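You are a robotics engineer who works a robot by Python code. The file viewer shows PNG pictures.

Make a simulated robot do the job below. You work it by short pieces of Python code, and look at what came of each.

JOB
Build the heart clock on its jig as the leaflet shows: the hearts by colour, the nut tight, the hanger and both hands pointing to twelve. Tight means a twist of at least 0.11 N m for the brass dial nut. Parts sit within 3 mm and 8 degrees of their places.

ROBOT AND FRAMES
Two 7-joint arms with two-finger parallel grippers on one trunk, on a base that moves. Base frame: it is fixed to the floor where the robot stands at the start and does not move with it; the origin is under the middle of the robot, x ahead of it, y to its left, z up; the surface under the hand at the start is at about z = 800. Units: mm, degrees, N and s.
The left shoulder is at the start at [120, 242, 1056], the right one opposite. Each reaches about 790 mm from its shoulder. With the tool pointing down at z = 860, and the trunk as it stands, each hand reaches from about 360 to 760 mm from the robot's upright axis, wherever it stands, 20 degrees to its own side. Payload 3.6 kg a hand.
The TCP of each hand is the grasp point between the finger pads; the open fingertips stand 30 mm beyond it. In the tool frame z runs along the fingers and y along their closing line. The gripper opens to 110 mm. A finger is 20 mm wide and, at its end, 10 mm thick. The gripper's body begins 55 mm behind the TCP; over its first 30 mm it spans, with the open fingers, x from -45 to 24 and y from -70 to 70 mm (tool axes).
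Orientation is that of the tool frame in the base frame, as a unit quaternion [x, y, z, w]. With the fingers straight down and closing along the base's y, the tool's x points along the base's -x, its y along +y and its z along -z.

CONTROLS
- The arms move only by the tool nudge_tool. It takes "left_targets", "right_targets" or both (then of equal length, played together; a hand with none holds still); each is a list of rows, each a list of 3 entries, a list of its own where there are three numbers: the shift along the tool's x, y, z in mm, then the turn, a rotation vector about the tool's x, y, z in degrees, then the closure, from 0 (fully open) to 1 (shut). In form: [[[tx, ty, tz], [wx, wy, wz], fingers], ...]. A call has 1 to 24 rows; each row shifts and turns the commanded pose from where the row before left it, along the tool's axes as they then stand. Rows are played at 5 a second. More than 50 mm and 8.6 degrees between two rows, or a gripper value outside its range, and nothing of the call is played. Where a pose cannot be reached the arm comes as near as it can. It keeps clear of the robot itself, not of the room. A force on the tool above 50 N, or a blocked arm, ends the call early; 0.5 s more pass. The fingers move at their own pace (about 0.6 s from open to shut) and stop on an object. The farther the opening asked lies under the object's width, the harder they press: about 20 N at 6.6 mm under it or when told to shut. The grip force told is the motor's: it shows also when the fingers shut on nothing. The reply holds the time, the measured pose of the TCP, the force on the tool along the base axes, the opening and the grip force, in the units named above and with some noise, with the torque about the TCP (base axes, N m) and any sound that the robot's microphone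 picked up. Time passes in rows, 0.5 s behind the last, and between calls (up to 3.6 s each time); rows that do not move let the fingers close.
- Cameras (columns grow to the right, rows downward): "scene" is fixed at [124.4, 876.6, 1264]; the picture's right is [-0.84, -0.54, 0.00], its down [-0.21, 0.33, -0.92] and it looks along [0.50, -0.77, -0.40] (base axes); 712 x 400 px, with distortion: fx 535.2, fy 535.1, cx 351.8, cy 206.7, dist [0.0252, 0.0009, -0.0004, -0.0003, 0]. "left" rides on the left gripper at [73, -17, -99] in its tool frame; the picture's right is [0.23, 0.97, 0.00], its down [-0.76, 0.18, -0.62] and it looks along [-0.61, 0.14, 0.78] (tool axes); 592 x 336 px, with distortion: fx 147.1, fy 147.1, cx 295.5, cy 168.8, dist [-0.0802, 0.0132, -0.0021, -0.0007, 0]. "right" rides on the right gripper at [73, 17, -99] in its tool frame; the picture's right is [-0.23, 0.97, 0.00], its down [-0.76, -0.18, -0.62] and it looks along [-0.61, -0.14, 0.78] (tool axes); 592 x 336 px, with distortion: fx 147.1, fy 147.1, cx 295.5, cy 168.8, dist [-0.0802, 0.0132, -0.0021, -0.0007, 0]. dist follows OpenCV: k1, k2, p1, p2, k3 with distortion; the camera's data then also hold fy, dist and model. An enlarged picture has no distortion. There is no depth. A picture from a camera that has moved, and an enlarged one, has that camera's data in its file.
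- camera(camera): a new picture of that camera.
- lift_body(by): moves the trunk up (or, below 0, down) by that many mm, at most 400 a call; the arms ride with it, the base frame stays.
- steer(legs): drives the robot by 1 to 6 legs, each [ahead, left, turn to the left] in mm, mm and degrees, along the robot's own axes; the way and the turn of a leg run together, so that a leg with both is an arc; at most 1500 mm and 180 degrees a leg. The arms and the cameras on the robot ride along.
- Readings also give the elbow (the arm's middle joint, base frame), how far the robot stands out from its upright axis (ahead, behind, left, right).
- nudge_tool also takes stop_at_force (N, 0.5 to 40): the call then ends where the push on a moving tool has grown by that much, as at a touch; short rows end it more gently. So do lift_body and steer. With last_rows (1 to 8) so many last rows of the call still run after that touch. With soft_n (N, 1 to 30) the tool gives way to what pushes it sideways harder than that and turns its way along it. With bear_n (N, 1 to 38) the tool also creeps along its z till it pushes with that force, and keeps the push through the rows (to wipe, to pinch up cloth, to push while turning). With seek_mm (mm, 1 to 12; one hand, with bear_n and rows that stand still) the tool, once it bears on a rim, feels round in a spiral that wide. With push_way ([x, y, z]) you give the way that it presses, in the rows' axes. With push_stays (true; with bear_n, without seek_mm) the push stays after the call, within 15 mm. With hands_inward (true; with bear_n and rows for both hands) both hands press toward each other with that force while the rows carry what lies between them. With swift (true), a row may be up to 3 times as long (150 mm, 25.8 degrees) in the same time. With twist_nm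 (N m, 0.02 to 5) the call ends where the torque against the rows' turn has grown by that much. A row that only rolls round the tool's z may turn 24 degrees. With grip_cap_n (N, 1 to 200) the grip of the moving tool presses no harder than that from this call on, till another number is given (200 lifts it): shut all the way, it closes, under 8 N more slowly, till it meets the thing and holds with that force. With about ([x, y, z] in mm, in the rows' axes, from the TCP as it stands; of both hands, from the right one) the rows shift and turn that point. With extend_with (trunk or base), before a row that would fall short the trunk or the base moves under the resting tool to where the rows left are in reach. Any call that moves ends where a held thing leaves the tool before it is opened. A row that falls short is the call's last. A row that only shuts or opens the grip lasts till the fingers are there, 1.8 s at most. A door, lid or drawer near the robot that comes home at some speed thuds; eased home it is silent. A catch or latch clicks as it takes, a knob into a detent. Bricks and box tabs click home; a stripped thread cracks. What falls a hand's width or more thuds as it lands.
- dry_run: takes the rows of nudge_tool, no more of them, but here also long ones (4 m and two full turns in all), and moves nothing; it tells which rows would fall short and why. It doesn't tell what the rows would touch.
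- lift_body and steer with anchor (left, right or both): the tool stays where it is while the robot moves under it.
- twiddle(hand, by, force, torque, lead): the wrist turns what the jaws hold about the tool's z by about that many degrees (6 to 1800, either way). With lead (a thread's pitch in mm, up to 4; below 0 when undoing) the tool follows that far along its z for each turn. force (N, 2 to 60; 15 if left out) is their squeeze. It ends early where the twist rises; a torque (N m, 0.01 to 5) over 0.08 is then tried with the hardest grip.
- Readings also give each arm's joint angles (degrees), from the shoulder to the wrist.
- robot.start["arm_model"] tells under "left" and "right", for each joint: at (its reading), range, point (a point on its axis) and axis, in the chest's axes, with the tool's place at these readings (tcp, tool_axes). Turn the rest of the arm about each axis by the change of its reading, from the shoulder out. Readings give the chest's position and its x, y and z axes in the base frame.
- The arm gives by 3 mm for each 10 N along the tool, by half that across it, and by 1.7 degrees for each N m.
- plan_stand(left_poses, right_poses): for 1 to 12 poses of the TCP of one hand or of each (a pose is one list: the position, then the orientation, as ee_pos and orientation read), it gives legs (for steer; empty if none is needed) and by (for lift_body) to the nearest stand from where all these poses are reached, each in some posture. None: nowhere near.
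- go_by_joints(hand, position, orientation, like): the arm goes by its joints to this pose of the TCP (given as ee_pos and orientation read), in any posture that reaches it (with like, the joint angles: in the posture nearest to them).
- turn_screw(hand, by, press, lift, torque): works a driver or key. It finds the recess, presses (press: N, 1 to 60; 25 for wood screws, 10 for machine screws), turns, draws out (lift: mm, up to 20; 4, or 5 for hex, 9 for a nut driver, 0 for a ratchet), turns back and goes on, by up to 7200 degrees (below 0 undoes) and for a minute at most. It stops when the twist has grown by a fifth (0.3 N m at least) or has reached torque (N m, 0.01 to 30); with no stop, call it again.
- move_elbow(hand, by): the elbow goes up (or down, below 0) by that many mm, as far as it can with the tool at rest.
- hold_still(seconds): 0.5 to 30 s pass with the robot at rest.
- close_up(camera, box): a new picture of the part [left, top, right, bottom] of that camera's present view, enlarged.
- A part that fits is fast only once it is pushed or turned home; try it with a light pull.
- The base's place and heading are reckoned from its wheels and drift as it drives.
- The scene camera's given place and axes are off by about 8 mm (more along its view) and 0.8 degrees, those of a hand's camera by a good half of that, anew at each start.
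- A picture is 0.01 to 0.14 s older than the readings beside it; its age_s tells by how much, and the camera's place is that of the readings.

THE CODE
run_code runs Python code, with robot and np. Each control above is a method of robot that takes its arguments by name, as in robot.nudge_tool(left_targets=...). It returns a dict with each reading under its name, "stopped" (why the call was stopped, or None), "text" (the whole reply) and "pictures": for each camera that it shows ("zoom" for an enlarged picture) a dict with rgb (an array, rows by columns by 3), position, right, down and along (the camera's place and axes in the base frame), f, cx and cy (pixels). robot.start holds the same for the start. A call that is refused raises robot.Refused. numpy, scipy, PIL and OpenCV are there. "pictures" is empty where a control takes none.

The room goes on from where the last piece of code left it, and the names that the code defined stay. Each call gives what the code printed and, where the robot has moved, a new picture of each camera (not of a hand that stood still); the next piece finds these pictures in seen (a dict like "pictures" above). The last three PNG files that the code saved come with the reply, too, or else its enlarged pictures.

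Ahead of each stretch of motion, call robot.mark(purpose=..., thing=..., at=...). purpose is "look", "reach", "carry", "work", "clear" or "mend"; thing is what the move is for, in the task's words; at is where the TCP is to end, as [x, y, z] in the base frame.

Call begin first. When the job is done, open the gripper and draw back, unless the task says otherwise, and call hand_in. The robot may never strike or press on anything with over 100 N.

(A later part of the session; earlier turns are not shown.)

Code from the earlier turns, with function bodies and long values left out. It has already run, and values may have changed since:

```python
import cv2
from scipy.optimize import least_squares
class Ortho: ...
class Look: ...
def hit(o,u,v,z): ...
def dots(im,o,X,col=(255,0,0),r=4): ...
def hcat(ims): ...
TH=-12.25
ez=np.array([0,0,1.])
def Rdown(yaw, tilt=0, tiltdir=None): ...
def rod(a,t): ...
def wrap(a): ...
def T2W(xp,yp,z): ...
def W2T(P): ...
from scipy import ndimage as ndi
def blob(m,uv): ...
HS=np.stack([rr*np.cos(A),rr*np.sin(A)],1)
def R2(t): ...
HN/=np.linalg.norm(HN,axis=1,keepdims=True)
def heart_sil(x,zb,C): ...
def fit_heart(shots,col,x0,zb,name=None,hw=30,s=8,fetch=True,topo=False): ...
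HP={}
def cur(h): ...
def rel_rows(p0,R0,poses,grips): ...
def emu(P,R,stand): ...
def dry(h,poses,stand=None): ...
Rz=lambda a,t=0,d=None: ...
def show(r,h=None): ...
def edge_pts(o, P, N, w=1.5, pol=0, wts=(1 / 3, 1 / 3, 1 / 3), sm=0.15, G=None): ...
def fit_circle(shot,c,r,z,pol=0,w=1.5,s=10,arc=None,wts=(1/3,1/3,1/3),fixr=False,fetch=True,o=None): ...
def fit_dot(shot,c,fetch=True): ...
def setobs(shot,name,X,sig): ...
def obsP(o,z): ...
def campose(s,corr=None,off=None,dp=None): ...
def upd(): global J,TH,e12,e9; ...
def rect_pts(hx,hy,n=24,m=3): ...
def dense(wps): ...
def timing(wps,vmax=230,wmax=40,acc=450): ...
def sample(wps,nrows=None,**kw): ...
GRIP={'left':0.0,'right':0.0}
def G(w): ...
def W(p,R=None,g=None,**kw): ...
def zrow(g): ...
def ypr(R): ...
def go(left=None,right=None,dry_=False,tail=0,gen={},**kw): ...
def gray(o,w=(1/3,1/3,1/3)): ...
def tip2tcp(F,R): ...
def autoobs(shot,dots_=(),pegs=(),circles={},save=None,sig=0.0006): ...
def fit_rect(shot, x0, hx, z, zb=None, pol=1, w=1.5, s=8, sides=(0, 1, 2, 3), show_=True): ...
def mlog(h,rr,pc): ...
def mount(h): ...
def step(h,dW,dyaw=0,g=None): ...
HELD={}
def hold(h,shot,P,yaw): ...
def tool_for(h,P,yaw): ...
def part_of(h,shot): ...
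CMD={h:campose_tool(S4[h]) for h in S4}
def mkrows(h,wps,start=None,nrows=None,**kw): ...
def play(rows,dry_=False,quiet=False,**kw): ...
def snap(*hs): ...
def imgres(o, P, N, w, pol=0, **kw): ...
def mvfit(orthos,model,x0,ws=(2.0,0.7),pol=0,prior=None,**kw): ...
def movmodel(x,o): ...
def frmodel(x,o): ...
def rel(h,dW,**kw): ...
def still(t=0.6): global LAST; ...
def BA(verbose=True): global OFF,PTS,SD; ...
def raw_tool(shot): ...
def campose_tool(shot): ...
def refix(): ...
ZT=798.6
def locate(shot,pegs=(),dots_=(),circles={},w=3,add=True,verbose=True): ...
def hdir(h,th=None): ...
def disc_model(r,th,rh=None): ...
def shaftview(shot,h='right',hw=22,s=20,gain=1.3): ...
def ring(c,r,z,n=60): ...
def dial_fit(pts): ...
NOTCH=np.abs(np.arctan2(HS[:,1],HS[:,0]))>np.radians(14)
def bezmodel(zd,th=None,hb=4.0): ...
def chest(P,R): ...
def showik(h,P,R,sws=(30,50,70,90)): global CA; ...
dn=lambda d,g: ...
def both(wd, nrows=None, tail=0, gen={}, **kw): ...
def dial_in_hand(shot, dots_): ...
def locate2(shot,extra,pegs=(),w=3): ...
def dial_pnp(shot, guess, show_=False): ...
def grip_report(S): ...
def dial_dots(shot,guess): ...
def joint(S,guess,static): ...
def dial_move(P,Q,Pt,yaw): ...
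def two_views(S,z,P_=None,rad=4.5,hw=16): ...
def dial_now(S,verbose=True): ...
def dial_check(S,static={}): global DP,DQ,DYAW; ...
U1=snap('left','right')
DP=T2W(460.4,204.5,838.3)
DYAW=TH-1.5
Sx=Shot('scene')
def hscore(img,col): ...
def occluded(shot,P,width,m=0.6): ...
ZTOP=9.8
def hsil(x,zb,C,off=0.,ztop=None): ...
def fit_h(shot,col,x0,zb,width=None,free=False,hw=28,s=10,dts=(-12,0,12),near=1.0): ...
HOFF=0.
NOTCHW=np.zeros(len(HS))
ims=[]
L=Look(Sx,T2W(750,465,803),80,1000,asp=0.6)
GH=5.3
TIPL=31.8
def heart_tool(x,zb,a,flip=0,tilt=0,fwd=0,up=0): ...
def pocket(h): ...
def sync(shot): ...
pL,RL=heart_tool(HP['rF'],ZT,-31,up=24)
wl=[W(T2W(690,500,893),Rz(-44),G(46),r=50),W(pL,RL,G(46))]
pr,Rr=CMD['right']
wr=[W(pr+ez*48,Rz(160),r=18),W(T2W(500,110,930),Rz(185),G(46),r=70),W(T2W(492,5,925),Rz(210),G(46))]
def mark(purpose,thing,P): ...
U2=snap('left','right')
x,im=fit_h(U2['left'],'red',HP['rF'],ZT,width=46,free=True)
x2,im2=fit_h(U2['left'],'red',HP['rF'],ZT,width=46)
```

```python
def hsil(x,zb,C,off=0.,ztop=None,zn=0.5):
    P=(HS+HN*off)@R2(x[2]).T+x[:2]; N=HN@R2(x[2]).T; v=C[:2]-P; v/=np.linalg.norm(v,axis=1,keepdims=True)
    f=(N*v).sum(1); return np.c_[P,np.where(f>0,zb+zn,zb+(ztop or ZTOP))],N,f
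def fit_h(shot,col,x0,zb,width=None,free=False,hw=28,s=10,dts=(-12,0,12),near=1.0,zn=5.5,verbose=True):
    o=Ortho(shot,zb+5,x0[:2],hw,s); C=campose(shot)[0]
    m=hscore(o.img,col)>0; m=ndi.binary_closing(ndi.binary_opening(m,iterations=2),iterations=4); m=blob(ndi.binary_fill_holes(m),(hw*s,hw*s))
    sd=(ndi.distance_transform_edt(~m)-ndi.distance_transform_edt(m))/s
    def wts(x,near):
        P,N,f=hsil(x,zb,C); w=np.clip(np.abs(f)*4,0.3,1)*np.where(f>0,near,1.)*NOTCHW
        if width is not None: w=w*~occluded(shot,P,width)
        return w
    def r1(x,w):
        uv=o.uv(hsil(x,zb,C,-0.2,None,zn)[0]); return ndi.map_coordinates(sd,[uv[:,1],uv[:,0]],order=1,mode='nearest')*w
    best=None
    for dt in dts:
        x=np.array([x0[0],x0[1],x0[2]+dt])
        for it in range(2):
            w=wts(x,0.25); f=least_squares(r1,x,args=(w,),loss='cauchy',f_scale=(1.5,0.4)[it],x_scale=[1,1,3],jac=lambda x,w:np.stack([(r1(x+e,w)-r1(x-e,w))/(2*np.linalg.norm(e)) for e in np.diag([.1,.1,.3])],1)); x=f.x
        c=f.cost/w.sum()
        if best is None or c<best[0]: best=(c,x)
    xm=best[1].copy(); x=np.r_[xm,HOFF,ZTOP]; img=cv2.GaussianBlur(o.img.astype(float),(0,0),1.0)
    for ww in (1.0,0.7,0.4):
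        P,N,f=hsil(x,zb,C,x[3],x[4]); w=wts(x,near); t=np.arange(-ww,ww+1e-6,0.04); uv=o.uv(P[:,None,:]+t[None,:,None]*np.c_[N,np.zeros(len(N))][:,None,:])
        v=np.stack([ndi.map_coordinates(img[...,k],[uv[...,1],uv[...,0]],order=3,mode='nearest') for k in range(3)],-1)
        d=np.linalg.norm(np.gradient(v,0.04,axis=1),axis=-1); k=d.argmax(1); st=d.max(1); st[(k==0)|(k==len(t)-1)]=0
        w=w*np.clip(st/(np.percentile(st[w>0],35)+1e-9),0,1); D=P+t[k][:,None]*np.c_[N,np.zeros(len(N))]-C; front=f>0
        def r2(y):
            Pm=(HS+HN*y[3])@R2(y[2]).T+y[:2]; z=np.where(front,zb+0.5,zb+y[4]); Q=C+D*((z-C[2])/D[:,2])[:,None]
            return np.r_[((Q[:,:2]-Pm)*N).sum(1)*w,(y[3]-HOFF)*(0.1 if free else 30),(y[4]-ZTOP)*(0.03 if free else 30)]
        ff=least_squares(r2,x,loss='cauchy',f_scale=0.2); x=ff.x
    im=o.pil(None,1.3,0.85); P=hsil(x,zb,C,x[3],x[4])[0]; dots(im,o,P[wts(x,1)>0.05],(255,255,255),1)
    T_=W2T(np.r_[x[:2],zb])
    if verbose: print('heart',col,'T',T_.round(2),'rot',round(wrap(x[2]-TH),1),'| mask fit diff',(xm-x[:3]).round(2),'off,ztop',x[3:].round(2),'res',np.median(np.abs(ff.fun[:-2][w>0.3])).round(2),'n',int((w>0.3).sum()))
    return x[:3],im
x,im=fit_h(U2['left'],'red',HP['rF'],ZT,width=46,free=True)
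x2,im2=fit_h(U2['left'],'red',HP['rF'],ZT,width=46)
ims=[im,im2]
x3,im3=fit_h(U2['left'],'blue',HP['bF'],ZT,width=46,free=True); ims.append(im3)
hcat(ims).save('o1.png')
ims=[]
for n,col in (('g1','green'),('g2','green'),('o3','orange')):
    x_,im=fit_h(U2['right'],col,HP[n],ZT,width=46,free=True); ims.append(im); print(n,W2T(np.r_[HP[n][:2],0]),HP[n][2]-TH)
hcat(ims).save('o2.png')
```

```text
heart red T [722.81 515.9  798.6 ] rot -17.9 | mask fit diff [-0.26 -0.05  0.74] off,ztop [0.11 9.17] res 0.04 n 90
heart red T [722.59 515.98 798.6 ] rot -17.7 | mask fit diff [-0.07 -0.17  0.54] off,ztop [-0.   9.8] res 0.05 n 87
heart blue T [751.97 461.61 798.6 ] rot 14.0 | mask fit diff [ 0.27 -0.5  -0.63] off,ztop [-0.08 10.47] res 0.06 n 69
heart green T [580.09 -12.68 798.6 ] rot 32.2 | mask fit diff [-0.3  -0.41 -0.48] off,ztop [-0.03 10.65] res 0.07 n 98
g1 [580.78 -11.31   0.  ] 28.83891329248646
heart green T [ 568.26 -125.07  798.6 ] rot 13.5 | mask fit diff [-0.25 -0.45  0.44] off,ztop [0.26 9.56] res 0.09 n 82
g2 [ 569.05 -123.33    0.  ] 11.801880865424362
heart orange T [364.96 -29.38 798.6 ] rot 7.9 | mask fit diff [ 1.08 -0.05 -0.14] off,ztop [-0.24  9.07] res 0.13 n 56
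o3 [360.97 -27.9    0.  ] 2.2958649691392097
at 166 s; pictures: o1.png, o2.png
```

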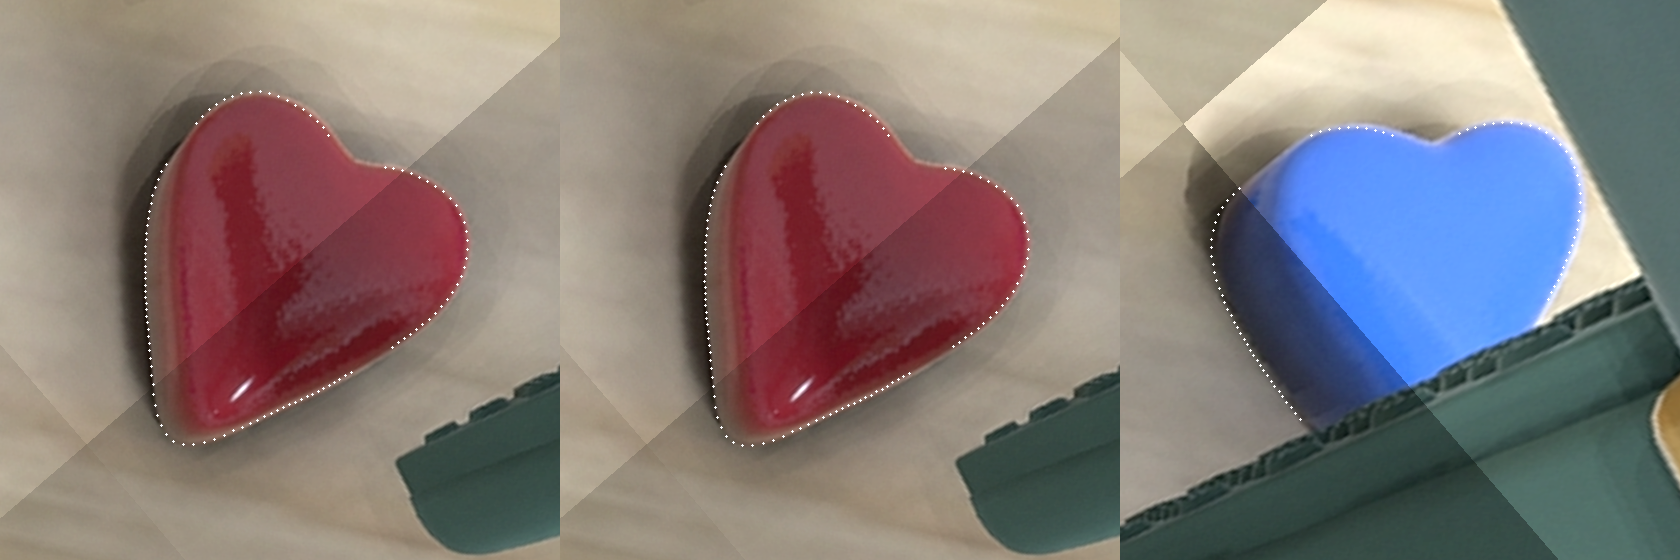

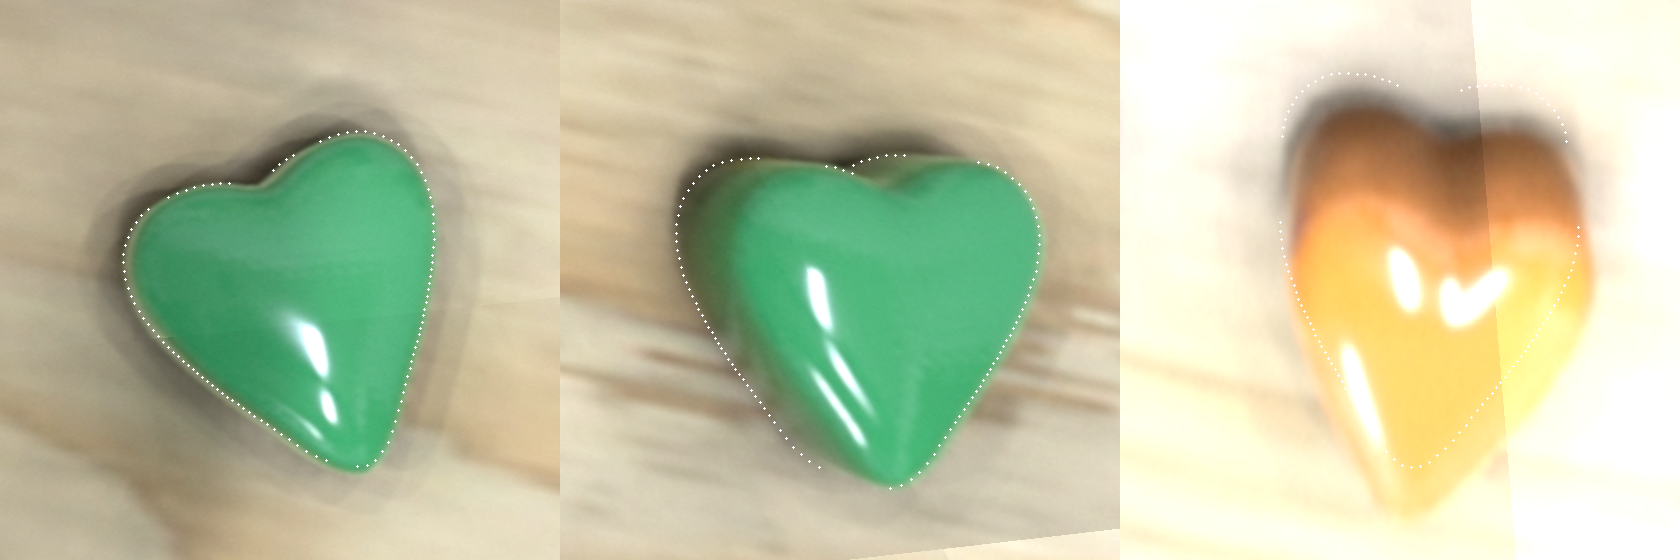

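```python
HP['rF']=x2; HP['bF']=x3
HP['g1']=np.r_[T2W(580.1,-12.5,0)[:2],TH+32]; HP['g2']=np.r_[T2W(568.3,-124.8,0)[:2],TH+13.3]
def sync(shot,mix=0.5):
    # commanded pose := what the picture's pose says (same frame as the fits made in that picture)
    CMD[shot.cam]=campose_tool(shot)
def grasp_rows(h,x,a,flip=0,tilt=0,fwd=0,dz=0):
    p,R=heart_tool(x,ZT,a,flip,tilt,fwd,up=dz); w={0:29.7,31:28.9,90:31.3}[abs(a)]
    rows=mkrows(h,[W(p+ez*12,R,G(w+12),r=8),W(p,R,G(w+9),v=60)])[0]
    return rows+[zrow(G(w+9)),zrow(G(w-7.5))],p
sync(U2['left']); sync(U2['right'])
rows,p=grasp_rows('left',HP['rF'],-31)
mark('reach','red heart',p)
r=play({'left':rows},grip_cap_n=200)
U3=snap('left')
x,im=fit_h(U3['left'],'red',HP['rF'],ZT,width=28.9,free=True)
x2,im2=fit_h(U3['left'],'red',HP['rF'],ZT,width=28.9)
hold('left',U3['left'],np.r_[x2[:2],ZT],x2[2])
hcat([im,im2]).save('o1.png')
```

```text
[5 rows] t=167.6 stopped=None {"left joints allow a turn about the tool's z of": [220.0, -170.0]}
   left T [724.4  514.88 836.7 ] ypr [-48.96   0.16  -0.04] F [0.9, -1.3, 2.1] M [-0.06, -0.01, 0.0] w 28.2 gf 19.8 q [102, 31, -88, 71, 121, -107, 24]
snap left T [723.33 516.25 837.15] [-48.98   0.35  -0.18] minus cmd [-1.79 -0.36  1.45] [-0.39 -0.01 -0.32] age 0.123
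heart red T [721.4  515.28 798.6 ] rot -18.0 | mask fit diff [-0.43 -0.07  1.71] off,ztop [0.25 9.25] res 0.03 n 70
heart red T [721.4  515.51 798.6 ] rot -18.1 | mask fit diff [-0.48 -0.3   1.83] off,ztop [0.  9.8] res 0.03 n 66
held left [ 0.95 -1.82 38.55]
at 168 s; pictures: scene, left, o1.png
```

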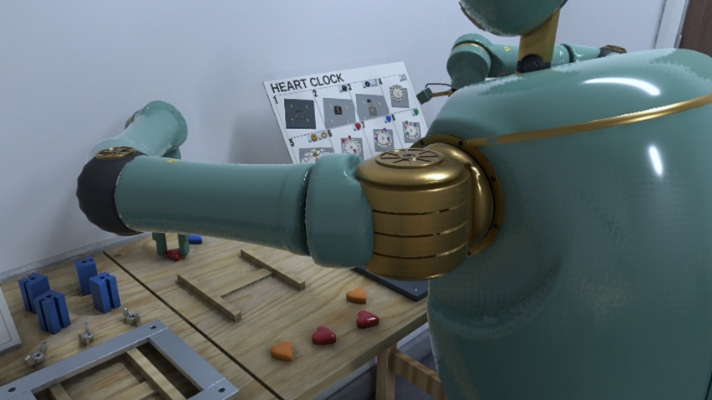

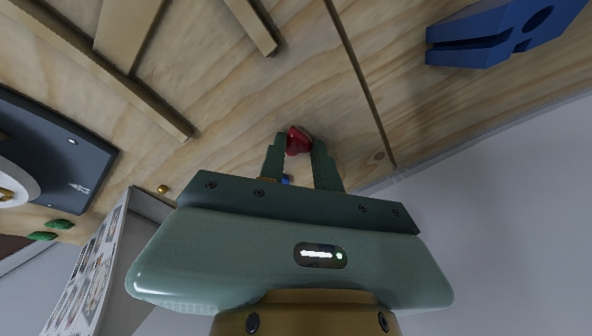

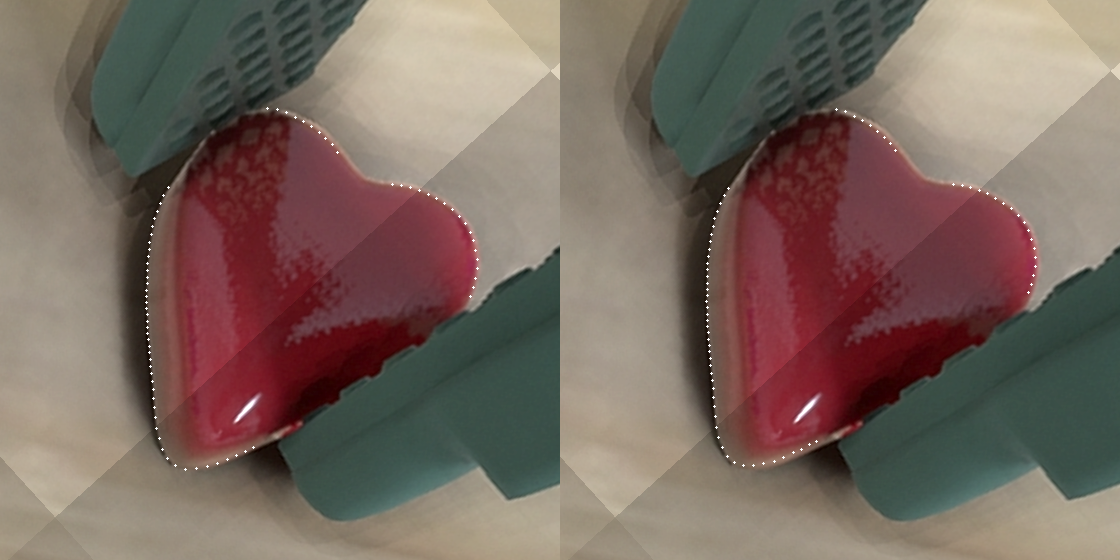

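```python
def rehold(h,shot,col,zt,width=28.9,free=False,x0=None):
    # fit the held heart, with its underside zt below the TCP along the tool
    p,R=campose_tool(shot); pt,Rt=HELD[h]; Q=R@Rt; n=Rt[:,2]
    P=p+R@pt; P[2]=p[2]-zt
    x,im=fit_h(shot,col,np.r_[P[:2],np.degrees(np.arctan2(Q[1,0],Q[0,0]))],P[2],width=width,free=free,dts=(0,))
    return np.r_[x[:2],P[2]],x[2],im
P,y,im=rehold('left',U3['left'],'red',37.8); hold('left',U3['left'],P,y)
HELD['left']=(HELD['left'][0],Rdown(0).T@rod(ez,np.radians(y-(ypr(campose_tool(U3['left'])[1])[0]+TH))))
pk=pocket(12); pT,RT=tool_for('left',np.r_[pk[:2],DP[2]],pk[2]); print(W2T(pT),ypr(RT))
p0=CMD['left'][0]
wl=[W(p0+ez*45,None,r=30),W(T2W(610,370,905),Rz(-38),r=120),W(pT+ez*28+T2W(0,10,0),RT,r=25),W(pT+ez*11,RT,v=90)]
go(wl,dry_=True)
mark('carry','red heart',pT)
r=go(wl)
U4=snap('left'); dial_now(U4)
P,y,im=rehold('left',U4['left'],'red',37.8,free=True)
P,y,im=rehold('left',U4['left'],'red',37.8)
print('heart minus pocket',W2T(P-np.r_[pk[:2],DP[2]]),y-pk[2])
def bez_overlay(shot,hs,c,hw=45,s=9):
    o=Ortho(shot,DP[2]+4,c[:2],hw,s); im=o.pil(None,1.2,0.9)
    for h in hs:
        k=pocket(h); dots(im,o,np.c_[(HS+HN*2.63)@R2(k[2]).T+k[:2],np.full(len(HS),DP[2]+4)],(255,0,0),1)
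    return im
hcat([im,bez_overlay(U4['left'],(11,12,1),pk,60,7)]).save('o1.png')
```

```text
heart red T [720.91 515.67 799.35] rot -17.9 | mask fit diff [-0.36 -0.19  1.4 ] off,ztop [0.  9.8] res 0.04 n 71
held left [ 1.37 -2.09 37.8 ]
[548.65 203.27 876.1 ] [-32.63  -0.     0.  ]
13 rows: every row is in reach
[13 rows] t=170.6 stopped=None {"left joints allow a turn about the tool's z of": [290.0, -120.0]}
   left T [548.36 202.   889.3 ] ypr [-32.95  -0.21  -0.09] F [0.0, 0.2, 0.2] M [-0.01, 0.02, -0.02] w 28.2 gf 19.3 q [117, -4, -98, 86, 132, -99, 85]
snap left T [546.69 202.24 890.5 ] [-32.95  -0.09  -0.09] minus cmd [-1.97 -1.03  3.41] [-0.    0.13 -0.32] age 0.119
on dial left [1, 2, 4, 10, 11] dp [ 1.09  0.21  0.08 -0.    0.09 -0.08] res 0.6 T [547.33 203.37 890.57] [-32.83  -0.09  -0.07] minus cmd [-1.33  0.11  3.47]
heart red T [545.43 202.11 852.77] rot -2.0 | mask fit diff [-0.66  0.47 -0.19] off,ztop [0.36 8.47] res 0.03 n 69
heart red T [544.96 202.26 852.77] rot -1.6 | mask fit diff [-0.23  0.22 -0.64] off,ztop [0.  9.8] res 0.04 n 71
heart minus pocket [-1.41  0.01 14.47] -0.05378231287251012
at 171 s; pictures: scene, left, o1.png
```

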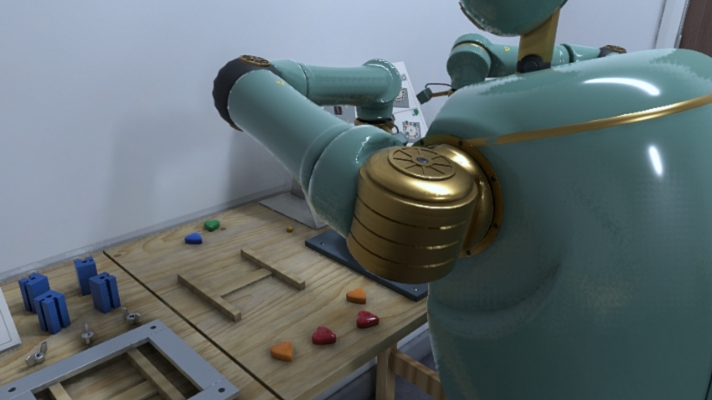

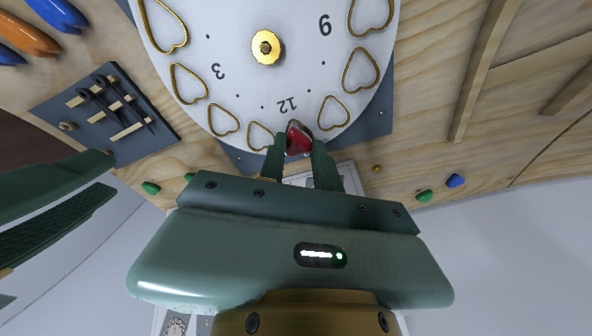

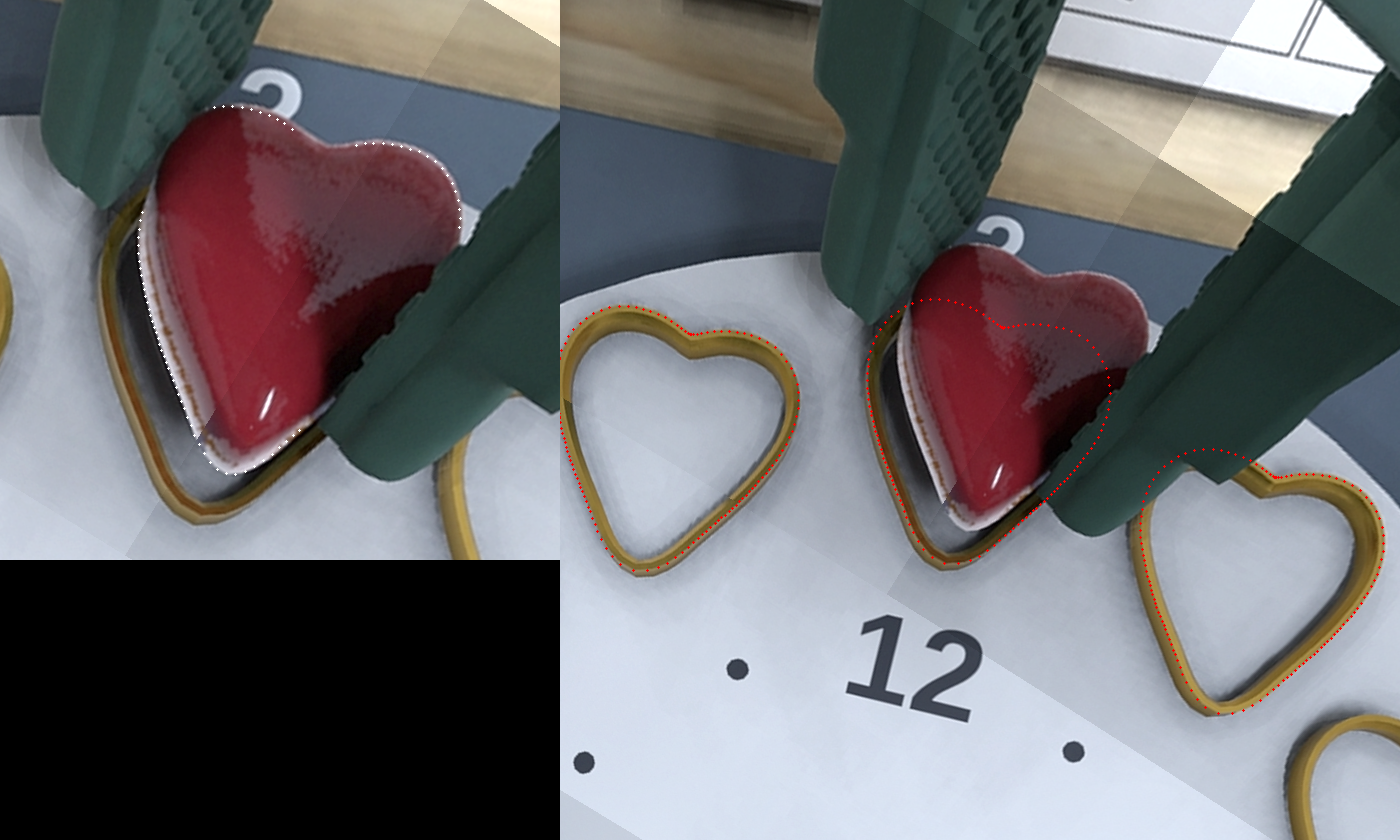

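```python
sync(U4['left'])
d=T2W(0.8,0,0)
rows=mkrows('left',[rel('left',d-ez*8,r=3),rel('left',d-ez*16.5,v=25)])[0]
mark('carry','red heart',CMD['left'][0]+d-ez*14.5)
r=play({'left':rows},stop_at_force=5)
print(r['text'].split('\n')[-3:])
U5=snap('left'); dial_now(U5)
P,y,im=rehold('left',U5['left'],'red',37.8,free=True,)
print('heart minus pocket',W2T(P-np.r_[pk[:2],DP[2]]),y-pk[2])
hcat([im,bez_overlay(U5['left'],(11,12,1),pk,30,14)]).save('o1.png')
```

```text
[4 rows] t=172.1 stopped=stopped in row 4 (left hand): the force on the tool changed by as much as was asked; the commanded pose now lies on the row's line, as far along as the tool got {"left joints allow a turn about the tool's z of": [290.0, -120.0], 'stopped in row 4 (left hand)': "the force on the tool changed by as much as was asked; the commanded pose now lies on the row's line, as far along as the tool got"}
   left T [548.42 202.22 877.  ] ypr [-32.95  -0.11  -0.04] F [-0.9, 1.5, 3.3] M [0.01, -0.01, 0.0] w 28.1 gf 19.1 q [116, -4, -98, 86, 130, -98, 85]
['chest position: [242.2, 245.5, 1061.8]', 'chest axes: [[0.9397, -0.1946, -0.2813], [0.2028, 0.9792, 0.0], [0.2754, -0.0571, 0.9596]]', "stopped in row 4 (left hand): the force on the tool changed by as much as was asked; the commanded pose now lies on the row's line, as far along as the tool got"]
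snap left T [548.84 201.92 877.08] [-32.91  -0.03  -0.05] minus cmd [ 0.43 -0.3   0.08] [-0.06 -0.04  0.04] age 0.117
on dial left [1, 2, 4, 10, 11] dp [ 0.87 -0.54 -0.67  0.05  0.05 -0.05] res 0.5 T [548.3  203.13 877.21] [-32.85  -0.08  -0.06] minus cmd [-0.12  0.91  0.21]
heart red T [541.86 201.45 839.41] rot -19.9 | mask fit diff [ 0.59 -0.37 -2.06] off,ztop [-0.01 12.84] res 0.12 n 53
heart minus pocket [-4.51 -0.8   1.11] -18.411917658892214
at 172 s; pictures: scene, left, o1.png
```

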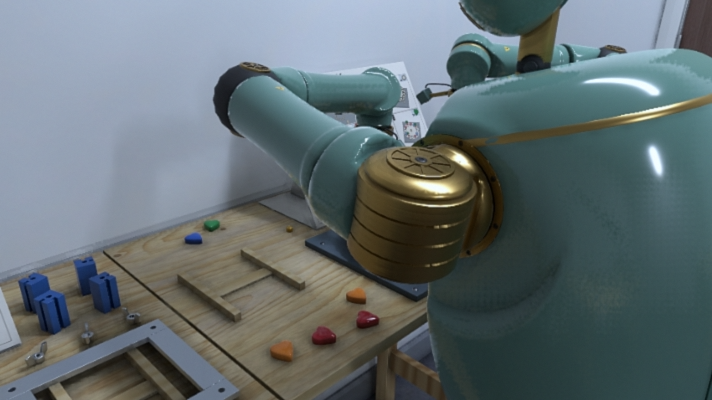

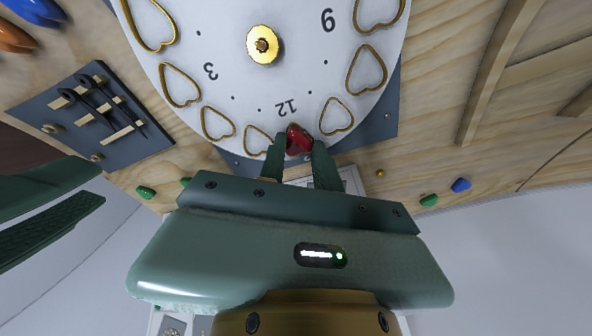

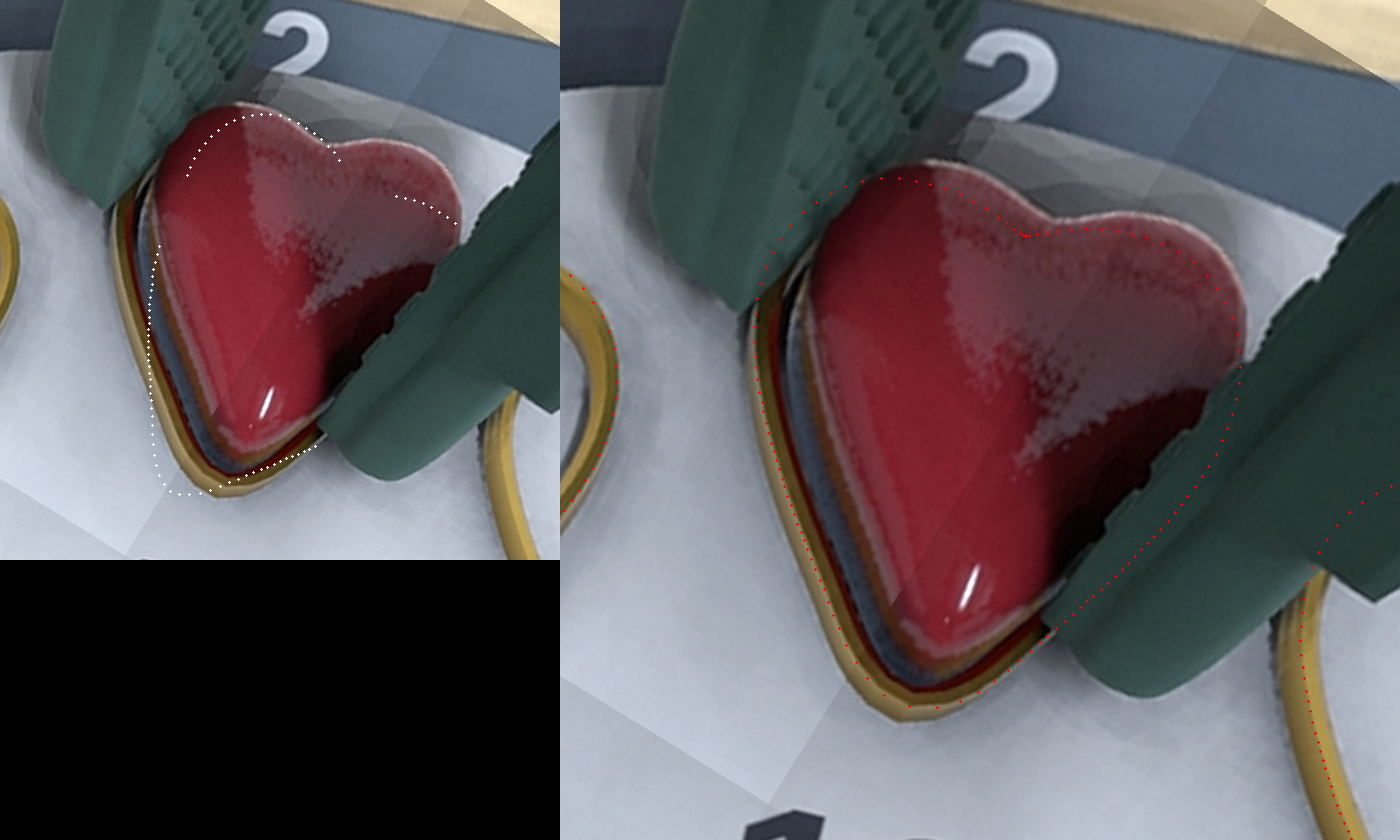

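```python
mark('work','red heart',CMD['left'][0]-ez*1)
r=play({'left':[zrow(GRIP['left'])]*4},bear_n=12)
print([l for l in r['text'].split('\n') if not l.startswith('right')])
U6=snap('left'); dial_now(U6)
def inhand_img(shot,s=14,hw=26):
    p,R=campose_tool(shot); c=p+R@HELD[shot.cam][0]; return Ortho(shot,c[2]+5,c[:2],hw,s).pil(None,1.2,0.9)
hcat([inhand_img(U5['left']),inhand_img(U6['left'])]).save('o1.png')
```

```text
[4 rows] t=173.1 stopped=None {"left joints allow a turn about the tool's z of": [290.0, -120.0]}
   left T [548.42 202.22 876.9 ] ypr [-32.95  -0.11  -0.04] F [-0.4, 1.5, 11.7] M [0.04, 0.02, -0.02] w 28.1 gf 19.5 q [116, -4, -98, 86, 130, -98, 85]
['time_s: 173.1', 'left_ee_pos: [578.8, 81.5, 876.9]', 'left_orientation: [0.384, 0.923, 0.0, -0.001]', 'left_force: [-0.4, 1.5, 11.7]', 'left_mean force: [-0.72, 1.89, 8.34]', 'left_ft_torque: [0.04, 0.02, -0.02]', 'left_grip_width: 28.1', 'left_grip_force: 19.5', 'left_joint angles: [115.8, -3.8, -98.4, 85.6, 130.4, -98.3, 84.6]', 'left_elbow: [600.9, 364.9, 1103.2]', "left joints allow a turn about the tool's z of: [290.0, -120.0]", 'trunk travel left (down, up): [-175.0, 588.0]', 'robot x, y, heading: [146.4, 263.6, -11.6]', 'stands out: [523.0, 319.0, 299.0, 592.0]', 'chest position: [242.5, 245.1, 1062.0]', 'chest axes: [[0.9399, -0.1947, -0.2806], [0.2028, 0.9792, -0.0001], [0.2748, -0.0568, 0.9598]]']
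snap left T [548.8  201.91 876.96] [-32.89   0.03  -0.08] minus cmd [ 0.38 -0.31  0.06] [-0.13 -0.07  0.06] age 0.115
on dial left [1, 2, 4, 10, 11] dp [ 0.88 -0.61 -0.6   0.03  0.05 -0.04] res 0.6 T [548.28 203.14 877.01] [-32.84  -0.    -0.08] minus cmd [-0.14  0.92  0.11]
at 173 s; pictures: scene, o1.png
```

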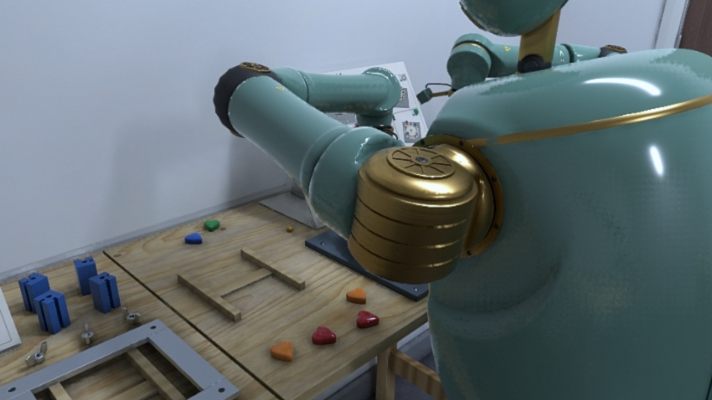

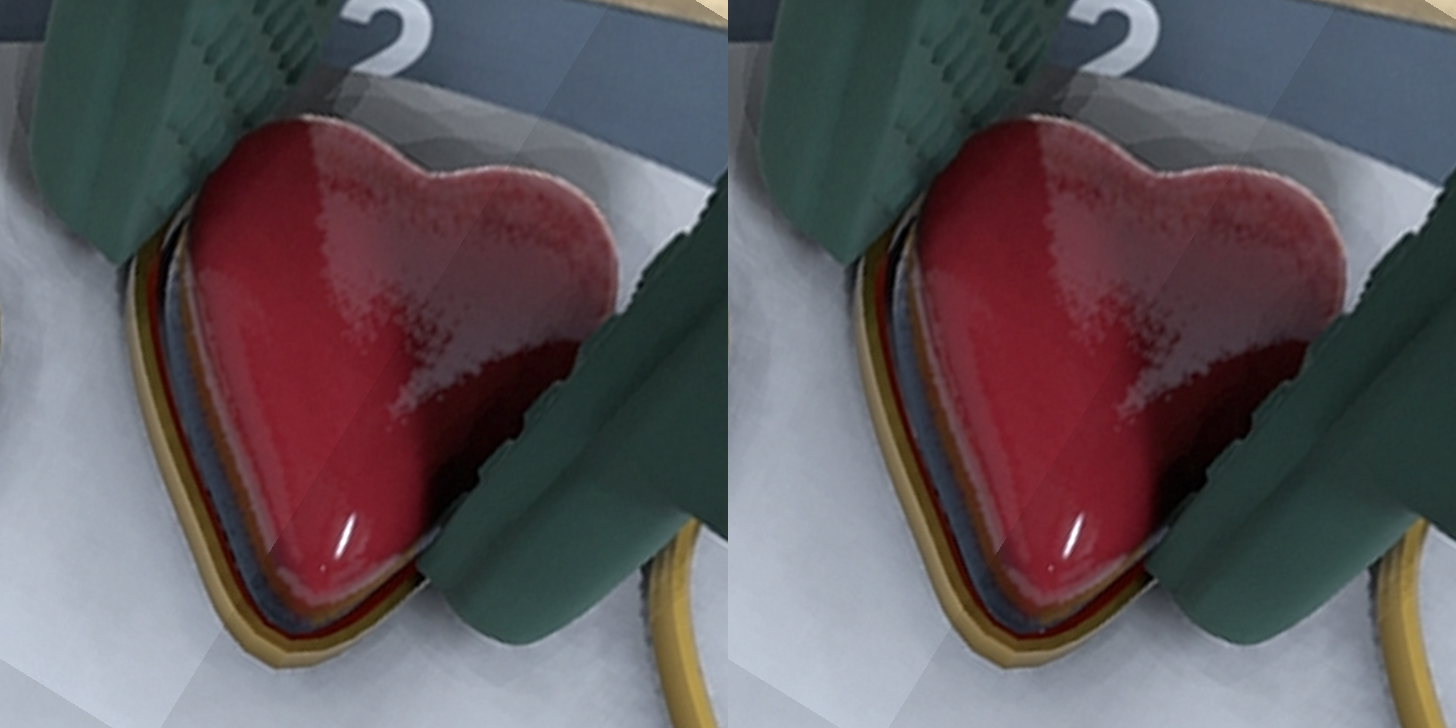

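```python
mark('work','red heart',CMD['left'][0]+ez*1.5)
g=GRIP['left']
r=play({'left':[step('left',ez*1.0),step('left',ez*1.0),zrow(g),zrow(g)]},stop_at_force=4)
print([l for l in r['text'].split('\n') if l.startswith(('left_force','left_mean','sound','stopped'))])
U7=snap('left'); dial_now(U7)
hcat([inhand_img(U6['left']),inhand_img(U7['left'])]).save('o1.png')
```

```text
[4 rows] t=174.2 stopped=stopped in row 3 (left hand): the force on the tool changed by as much as was asked; the commanded pose now lies on the row's line, as far along as the tool got {"left joints allow a turn about the tool's z of": [290.0, -120.0], 'stopped in row 3 (left hand)': "the force on the tool changed by as much as was asked; the commanded pose now lies on the row's line, as far along as the tool got"}
   left T [548.51 202.24 877.  ] ypr [-32.95  -0.21  -0.09] F [-1.4, 1.0, 1.0] M [0.03, -0.02, 0.01] w 28.1 gf 18.9 q [116, -4, -98, 86, 131, -98, 85]
['left_force: [-1.4, 1.0, 1.0]', "stopped in row 3 (left hand): the force on the tool changed by as much as was asked; the commanded pose now lies on the row's line, as far along as the tool got"]
snap left T [548.92 201.95 877.11] [-32.93  -0.09  -0.08] minus cmd [ 0.4  -0.29  0.11] [-0.08 -0.09  0.02] age 0.124
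on dial left [1, 2, 4, 10, 11] dp [ 0.89 -0.55 -0.59  0.04  0.05 -0.04] res 0.6 T [548.43 203.18 877.17] [-32.87  -0.13  -0.08] minus cmd [-0.08  0.94  0.17]
at 174 s; pictures: scene, o1.png
```

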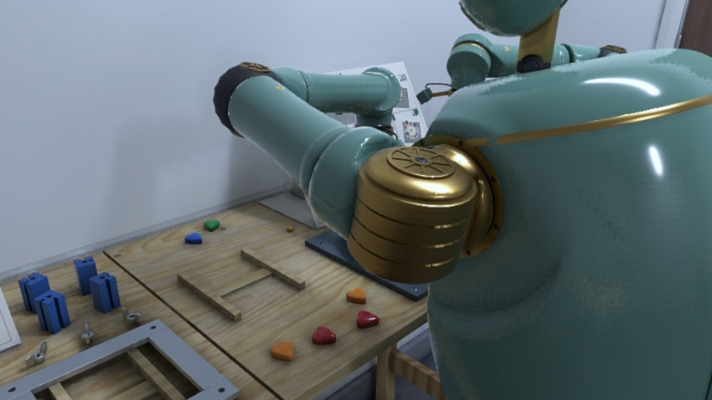

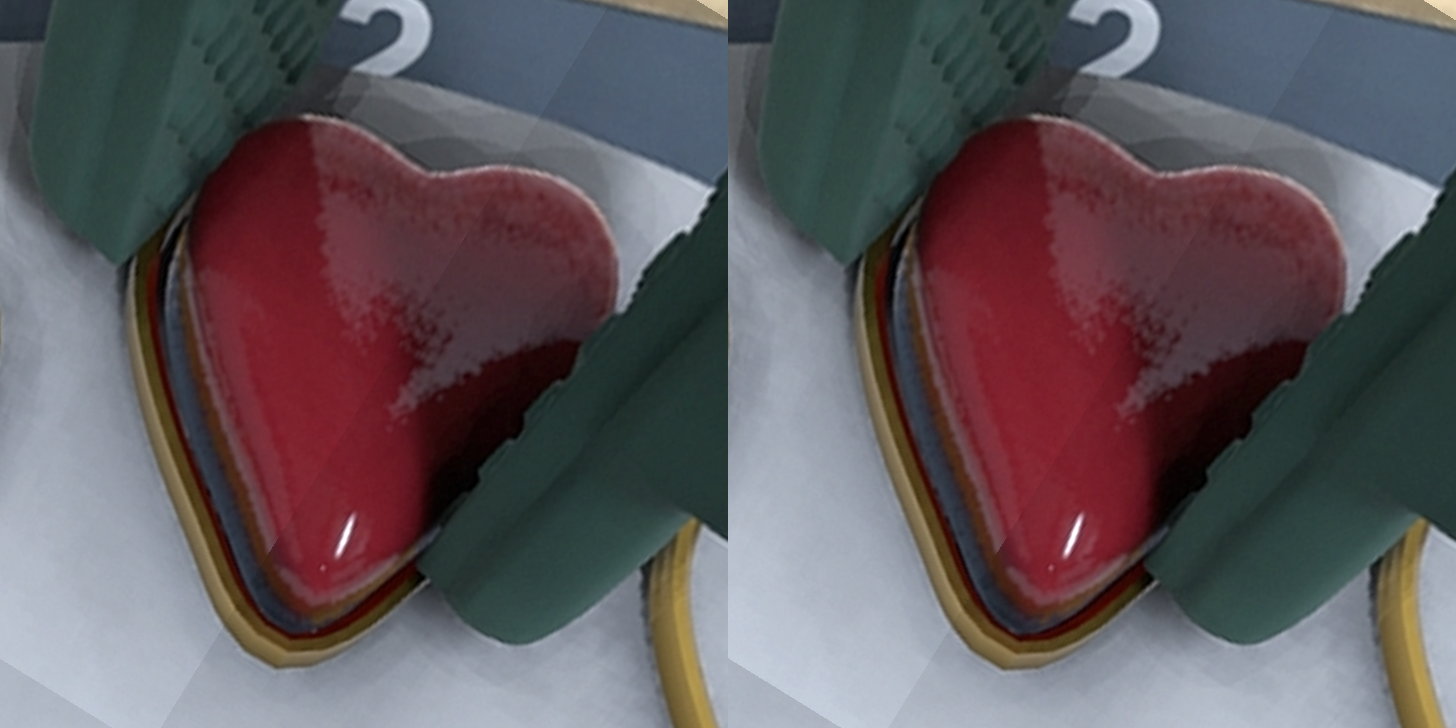

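```python
r=play({'left':[step('left',ez*1.5),zrow(g),zrow(g)]})
print([l for l in r['text'].split('\n') if l.startswith(('left_force','left_mean','sound','stopped'))])
U8=snap('left'); dial_now(U8)
hcat([inhand_img(U7['left']),inhand_img(U8['left'])]).save('o1.png')
```

```text
[3 rows] t=174.9 stopped=None {"left joints allow a turn about the tool's z of": [290.0, -120.0]}
   left T [548.81 202.3  877.3 ] ypr [-32.95  -0.17  -0.19] F [-1.2, 0.6, -0.4] M [0.08, 0.04, 0.04] w 28.1 gf 19.1 q [116, -4, -98, 86, 131, -98, 85]
['left_force: [-1.2, 0.6, -0.4]', 'left_mean force: [-0.92, 1.41, -0.51]']
snap left T [549.11 202.07 877.43] [-32.89  -0.15  -0.11] minus cmd [ 0.6  -0.17 -1.07] [-0.06 -0.03  0.06] age 0.113
on dial left [1, 2, 4, 10, 11] dp [ 0.84 -0.52 -0.58  0.04  0.06 -0.05] res 0.5 T [548.65 203.25 877.5 ] [-32.82  -0.18  -0.11] minus cmd [ 0.14  1.01 -1.  ]
at 175 s; pictures: scene, o1.png
```

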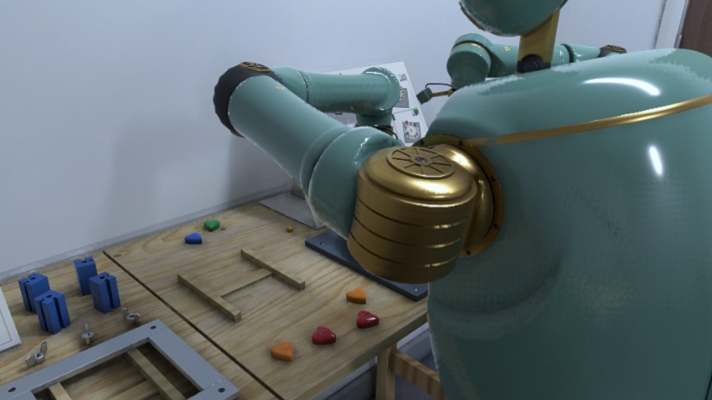

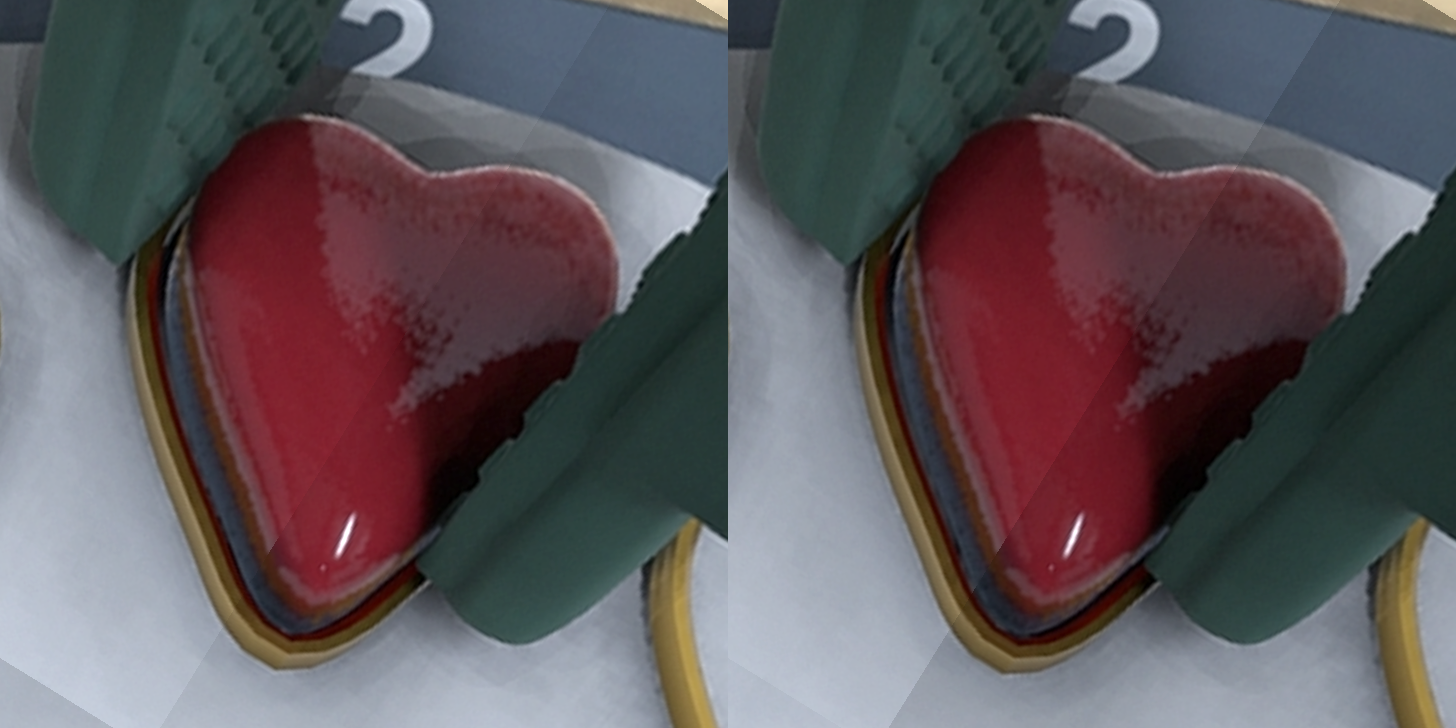

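```python
mark('work','red heart',cur('left')[0]-ez*0.5)
r=play({'left':[zrow(g)]*6},bear_n=28)
print([l for l in r['text'].split('\n') if not l.startswith(('right','chest','trunk','robot','stands','left_j','left_e','left_o'))])
U9=snap('left'); dial_now(U9)
hcat([inhand_img(U7['left']),inhand_img(U9['left'])]).save('o1.png')
```

```text
[6 rows] t=176.3 stopped=None {"left joints allow a turn about the tool's z of": [290.0, -120.0]}
   left T [550.13 201.87 874.2 ] ypr [-32.7   -0.02  -0.26] F [-1.1, 3.3, 28.4] M [0.18, 0.12, 0.06] w 28.2 gf 19.7 q [115, -4, -98, 85, 130, -98, 84]
['time_s: 176.3', 'left_force: [-1.1, 3.3, 28.4]', 'left_mean force: [-1.18, 2.77, 18.6]', 'left_ft_torque: [0.18, 0.12, 0.06]', 'left_grip_width: 28.2', 'left_grip_force: 19.7', "left joints allow a turn about the tool's z of: [290.0, -120.0]"]
snap left T [548.58 202.63 874.66] [-32.89  -0.02  -0.18] minus cmd [-1.55  0.75  0.46] [ 0.05 -0.06 -0.19] age 0.111
on dial left [1, 2, 4, 10, 11] dp [ 0.35 -0.45  0.77 -0.05  0.08 -0.06] res 0.9 T [548.95 203.06 873.84] [-32.79   0.02  -0.14] minus cmd [-1.18  1.18 -0.36]
at 176 s; pictures: scene, left, o1.png
```

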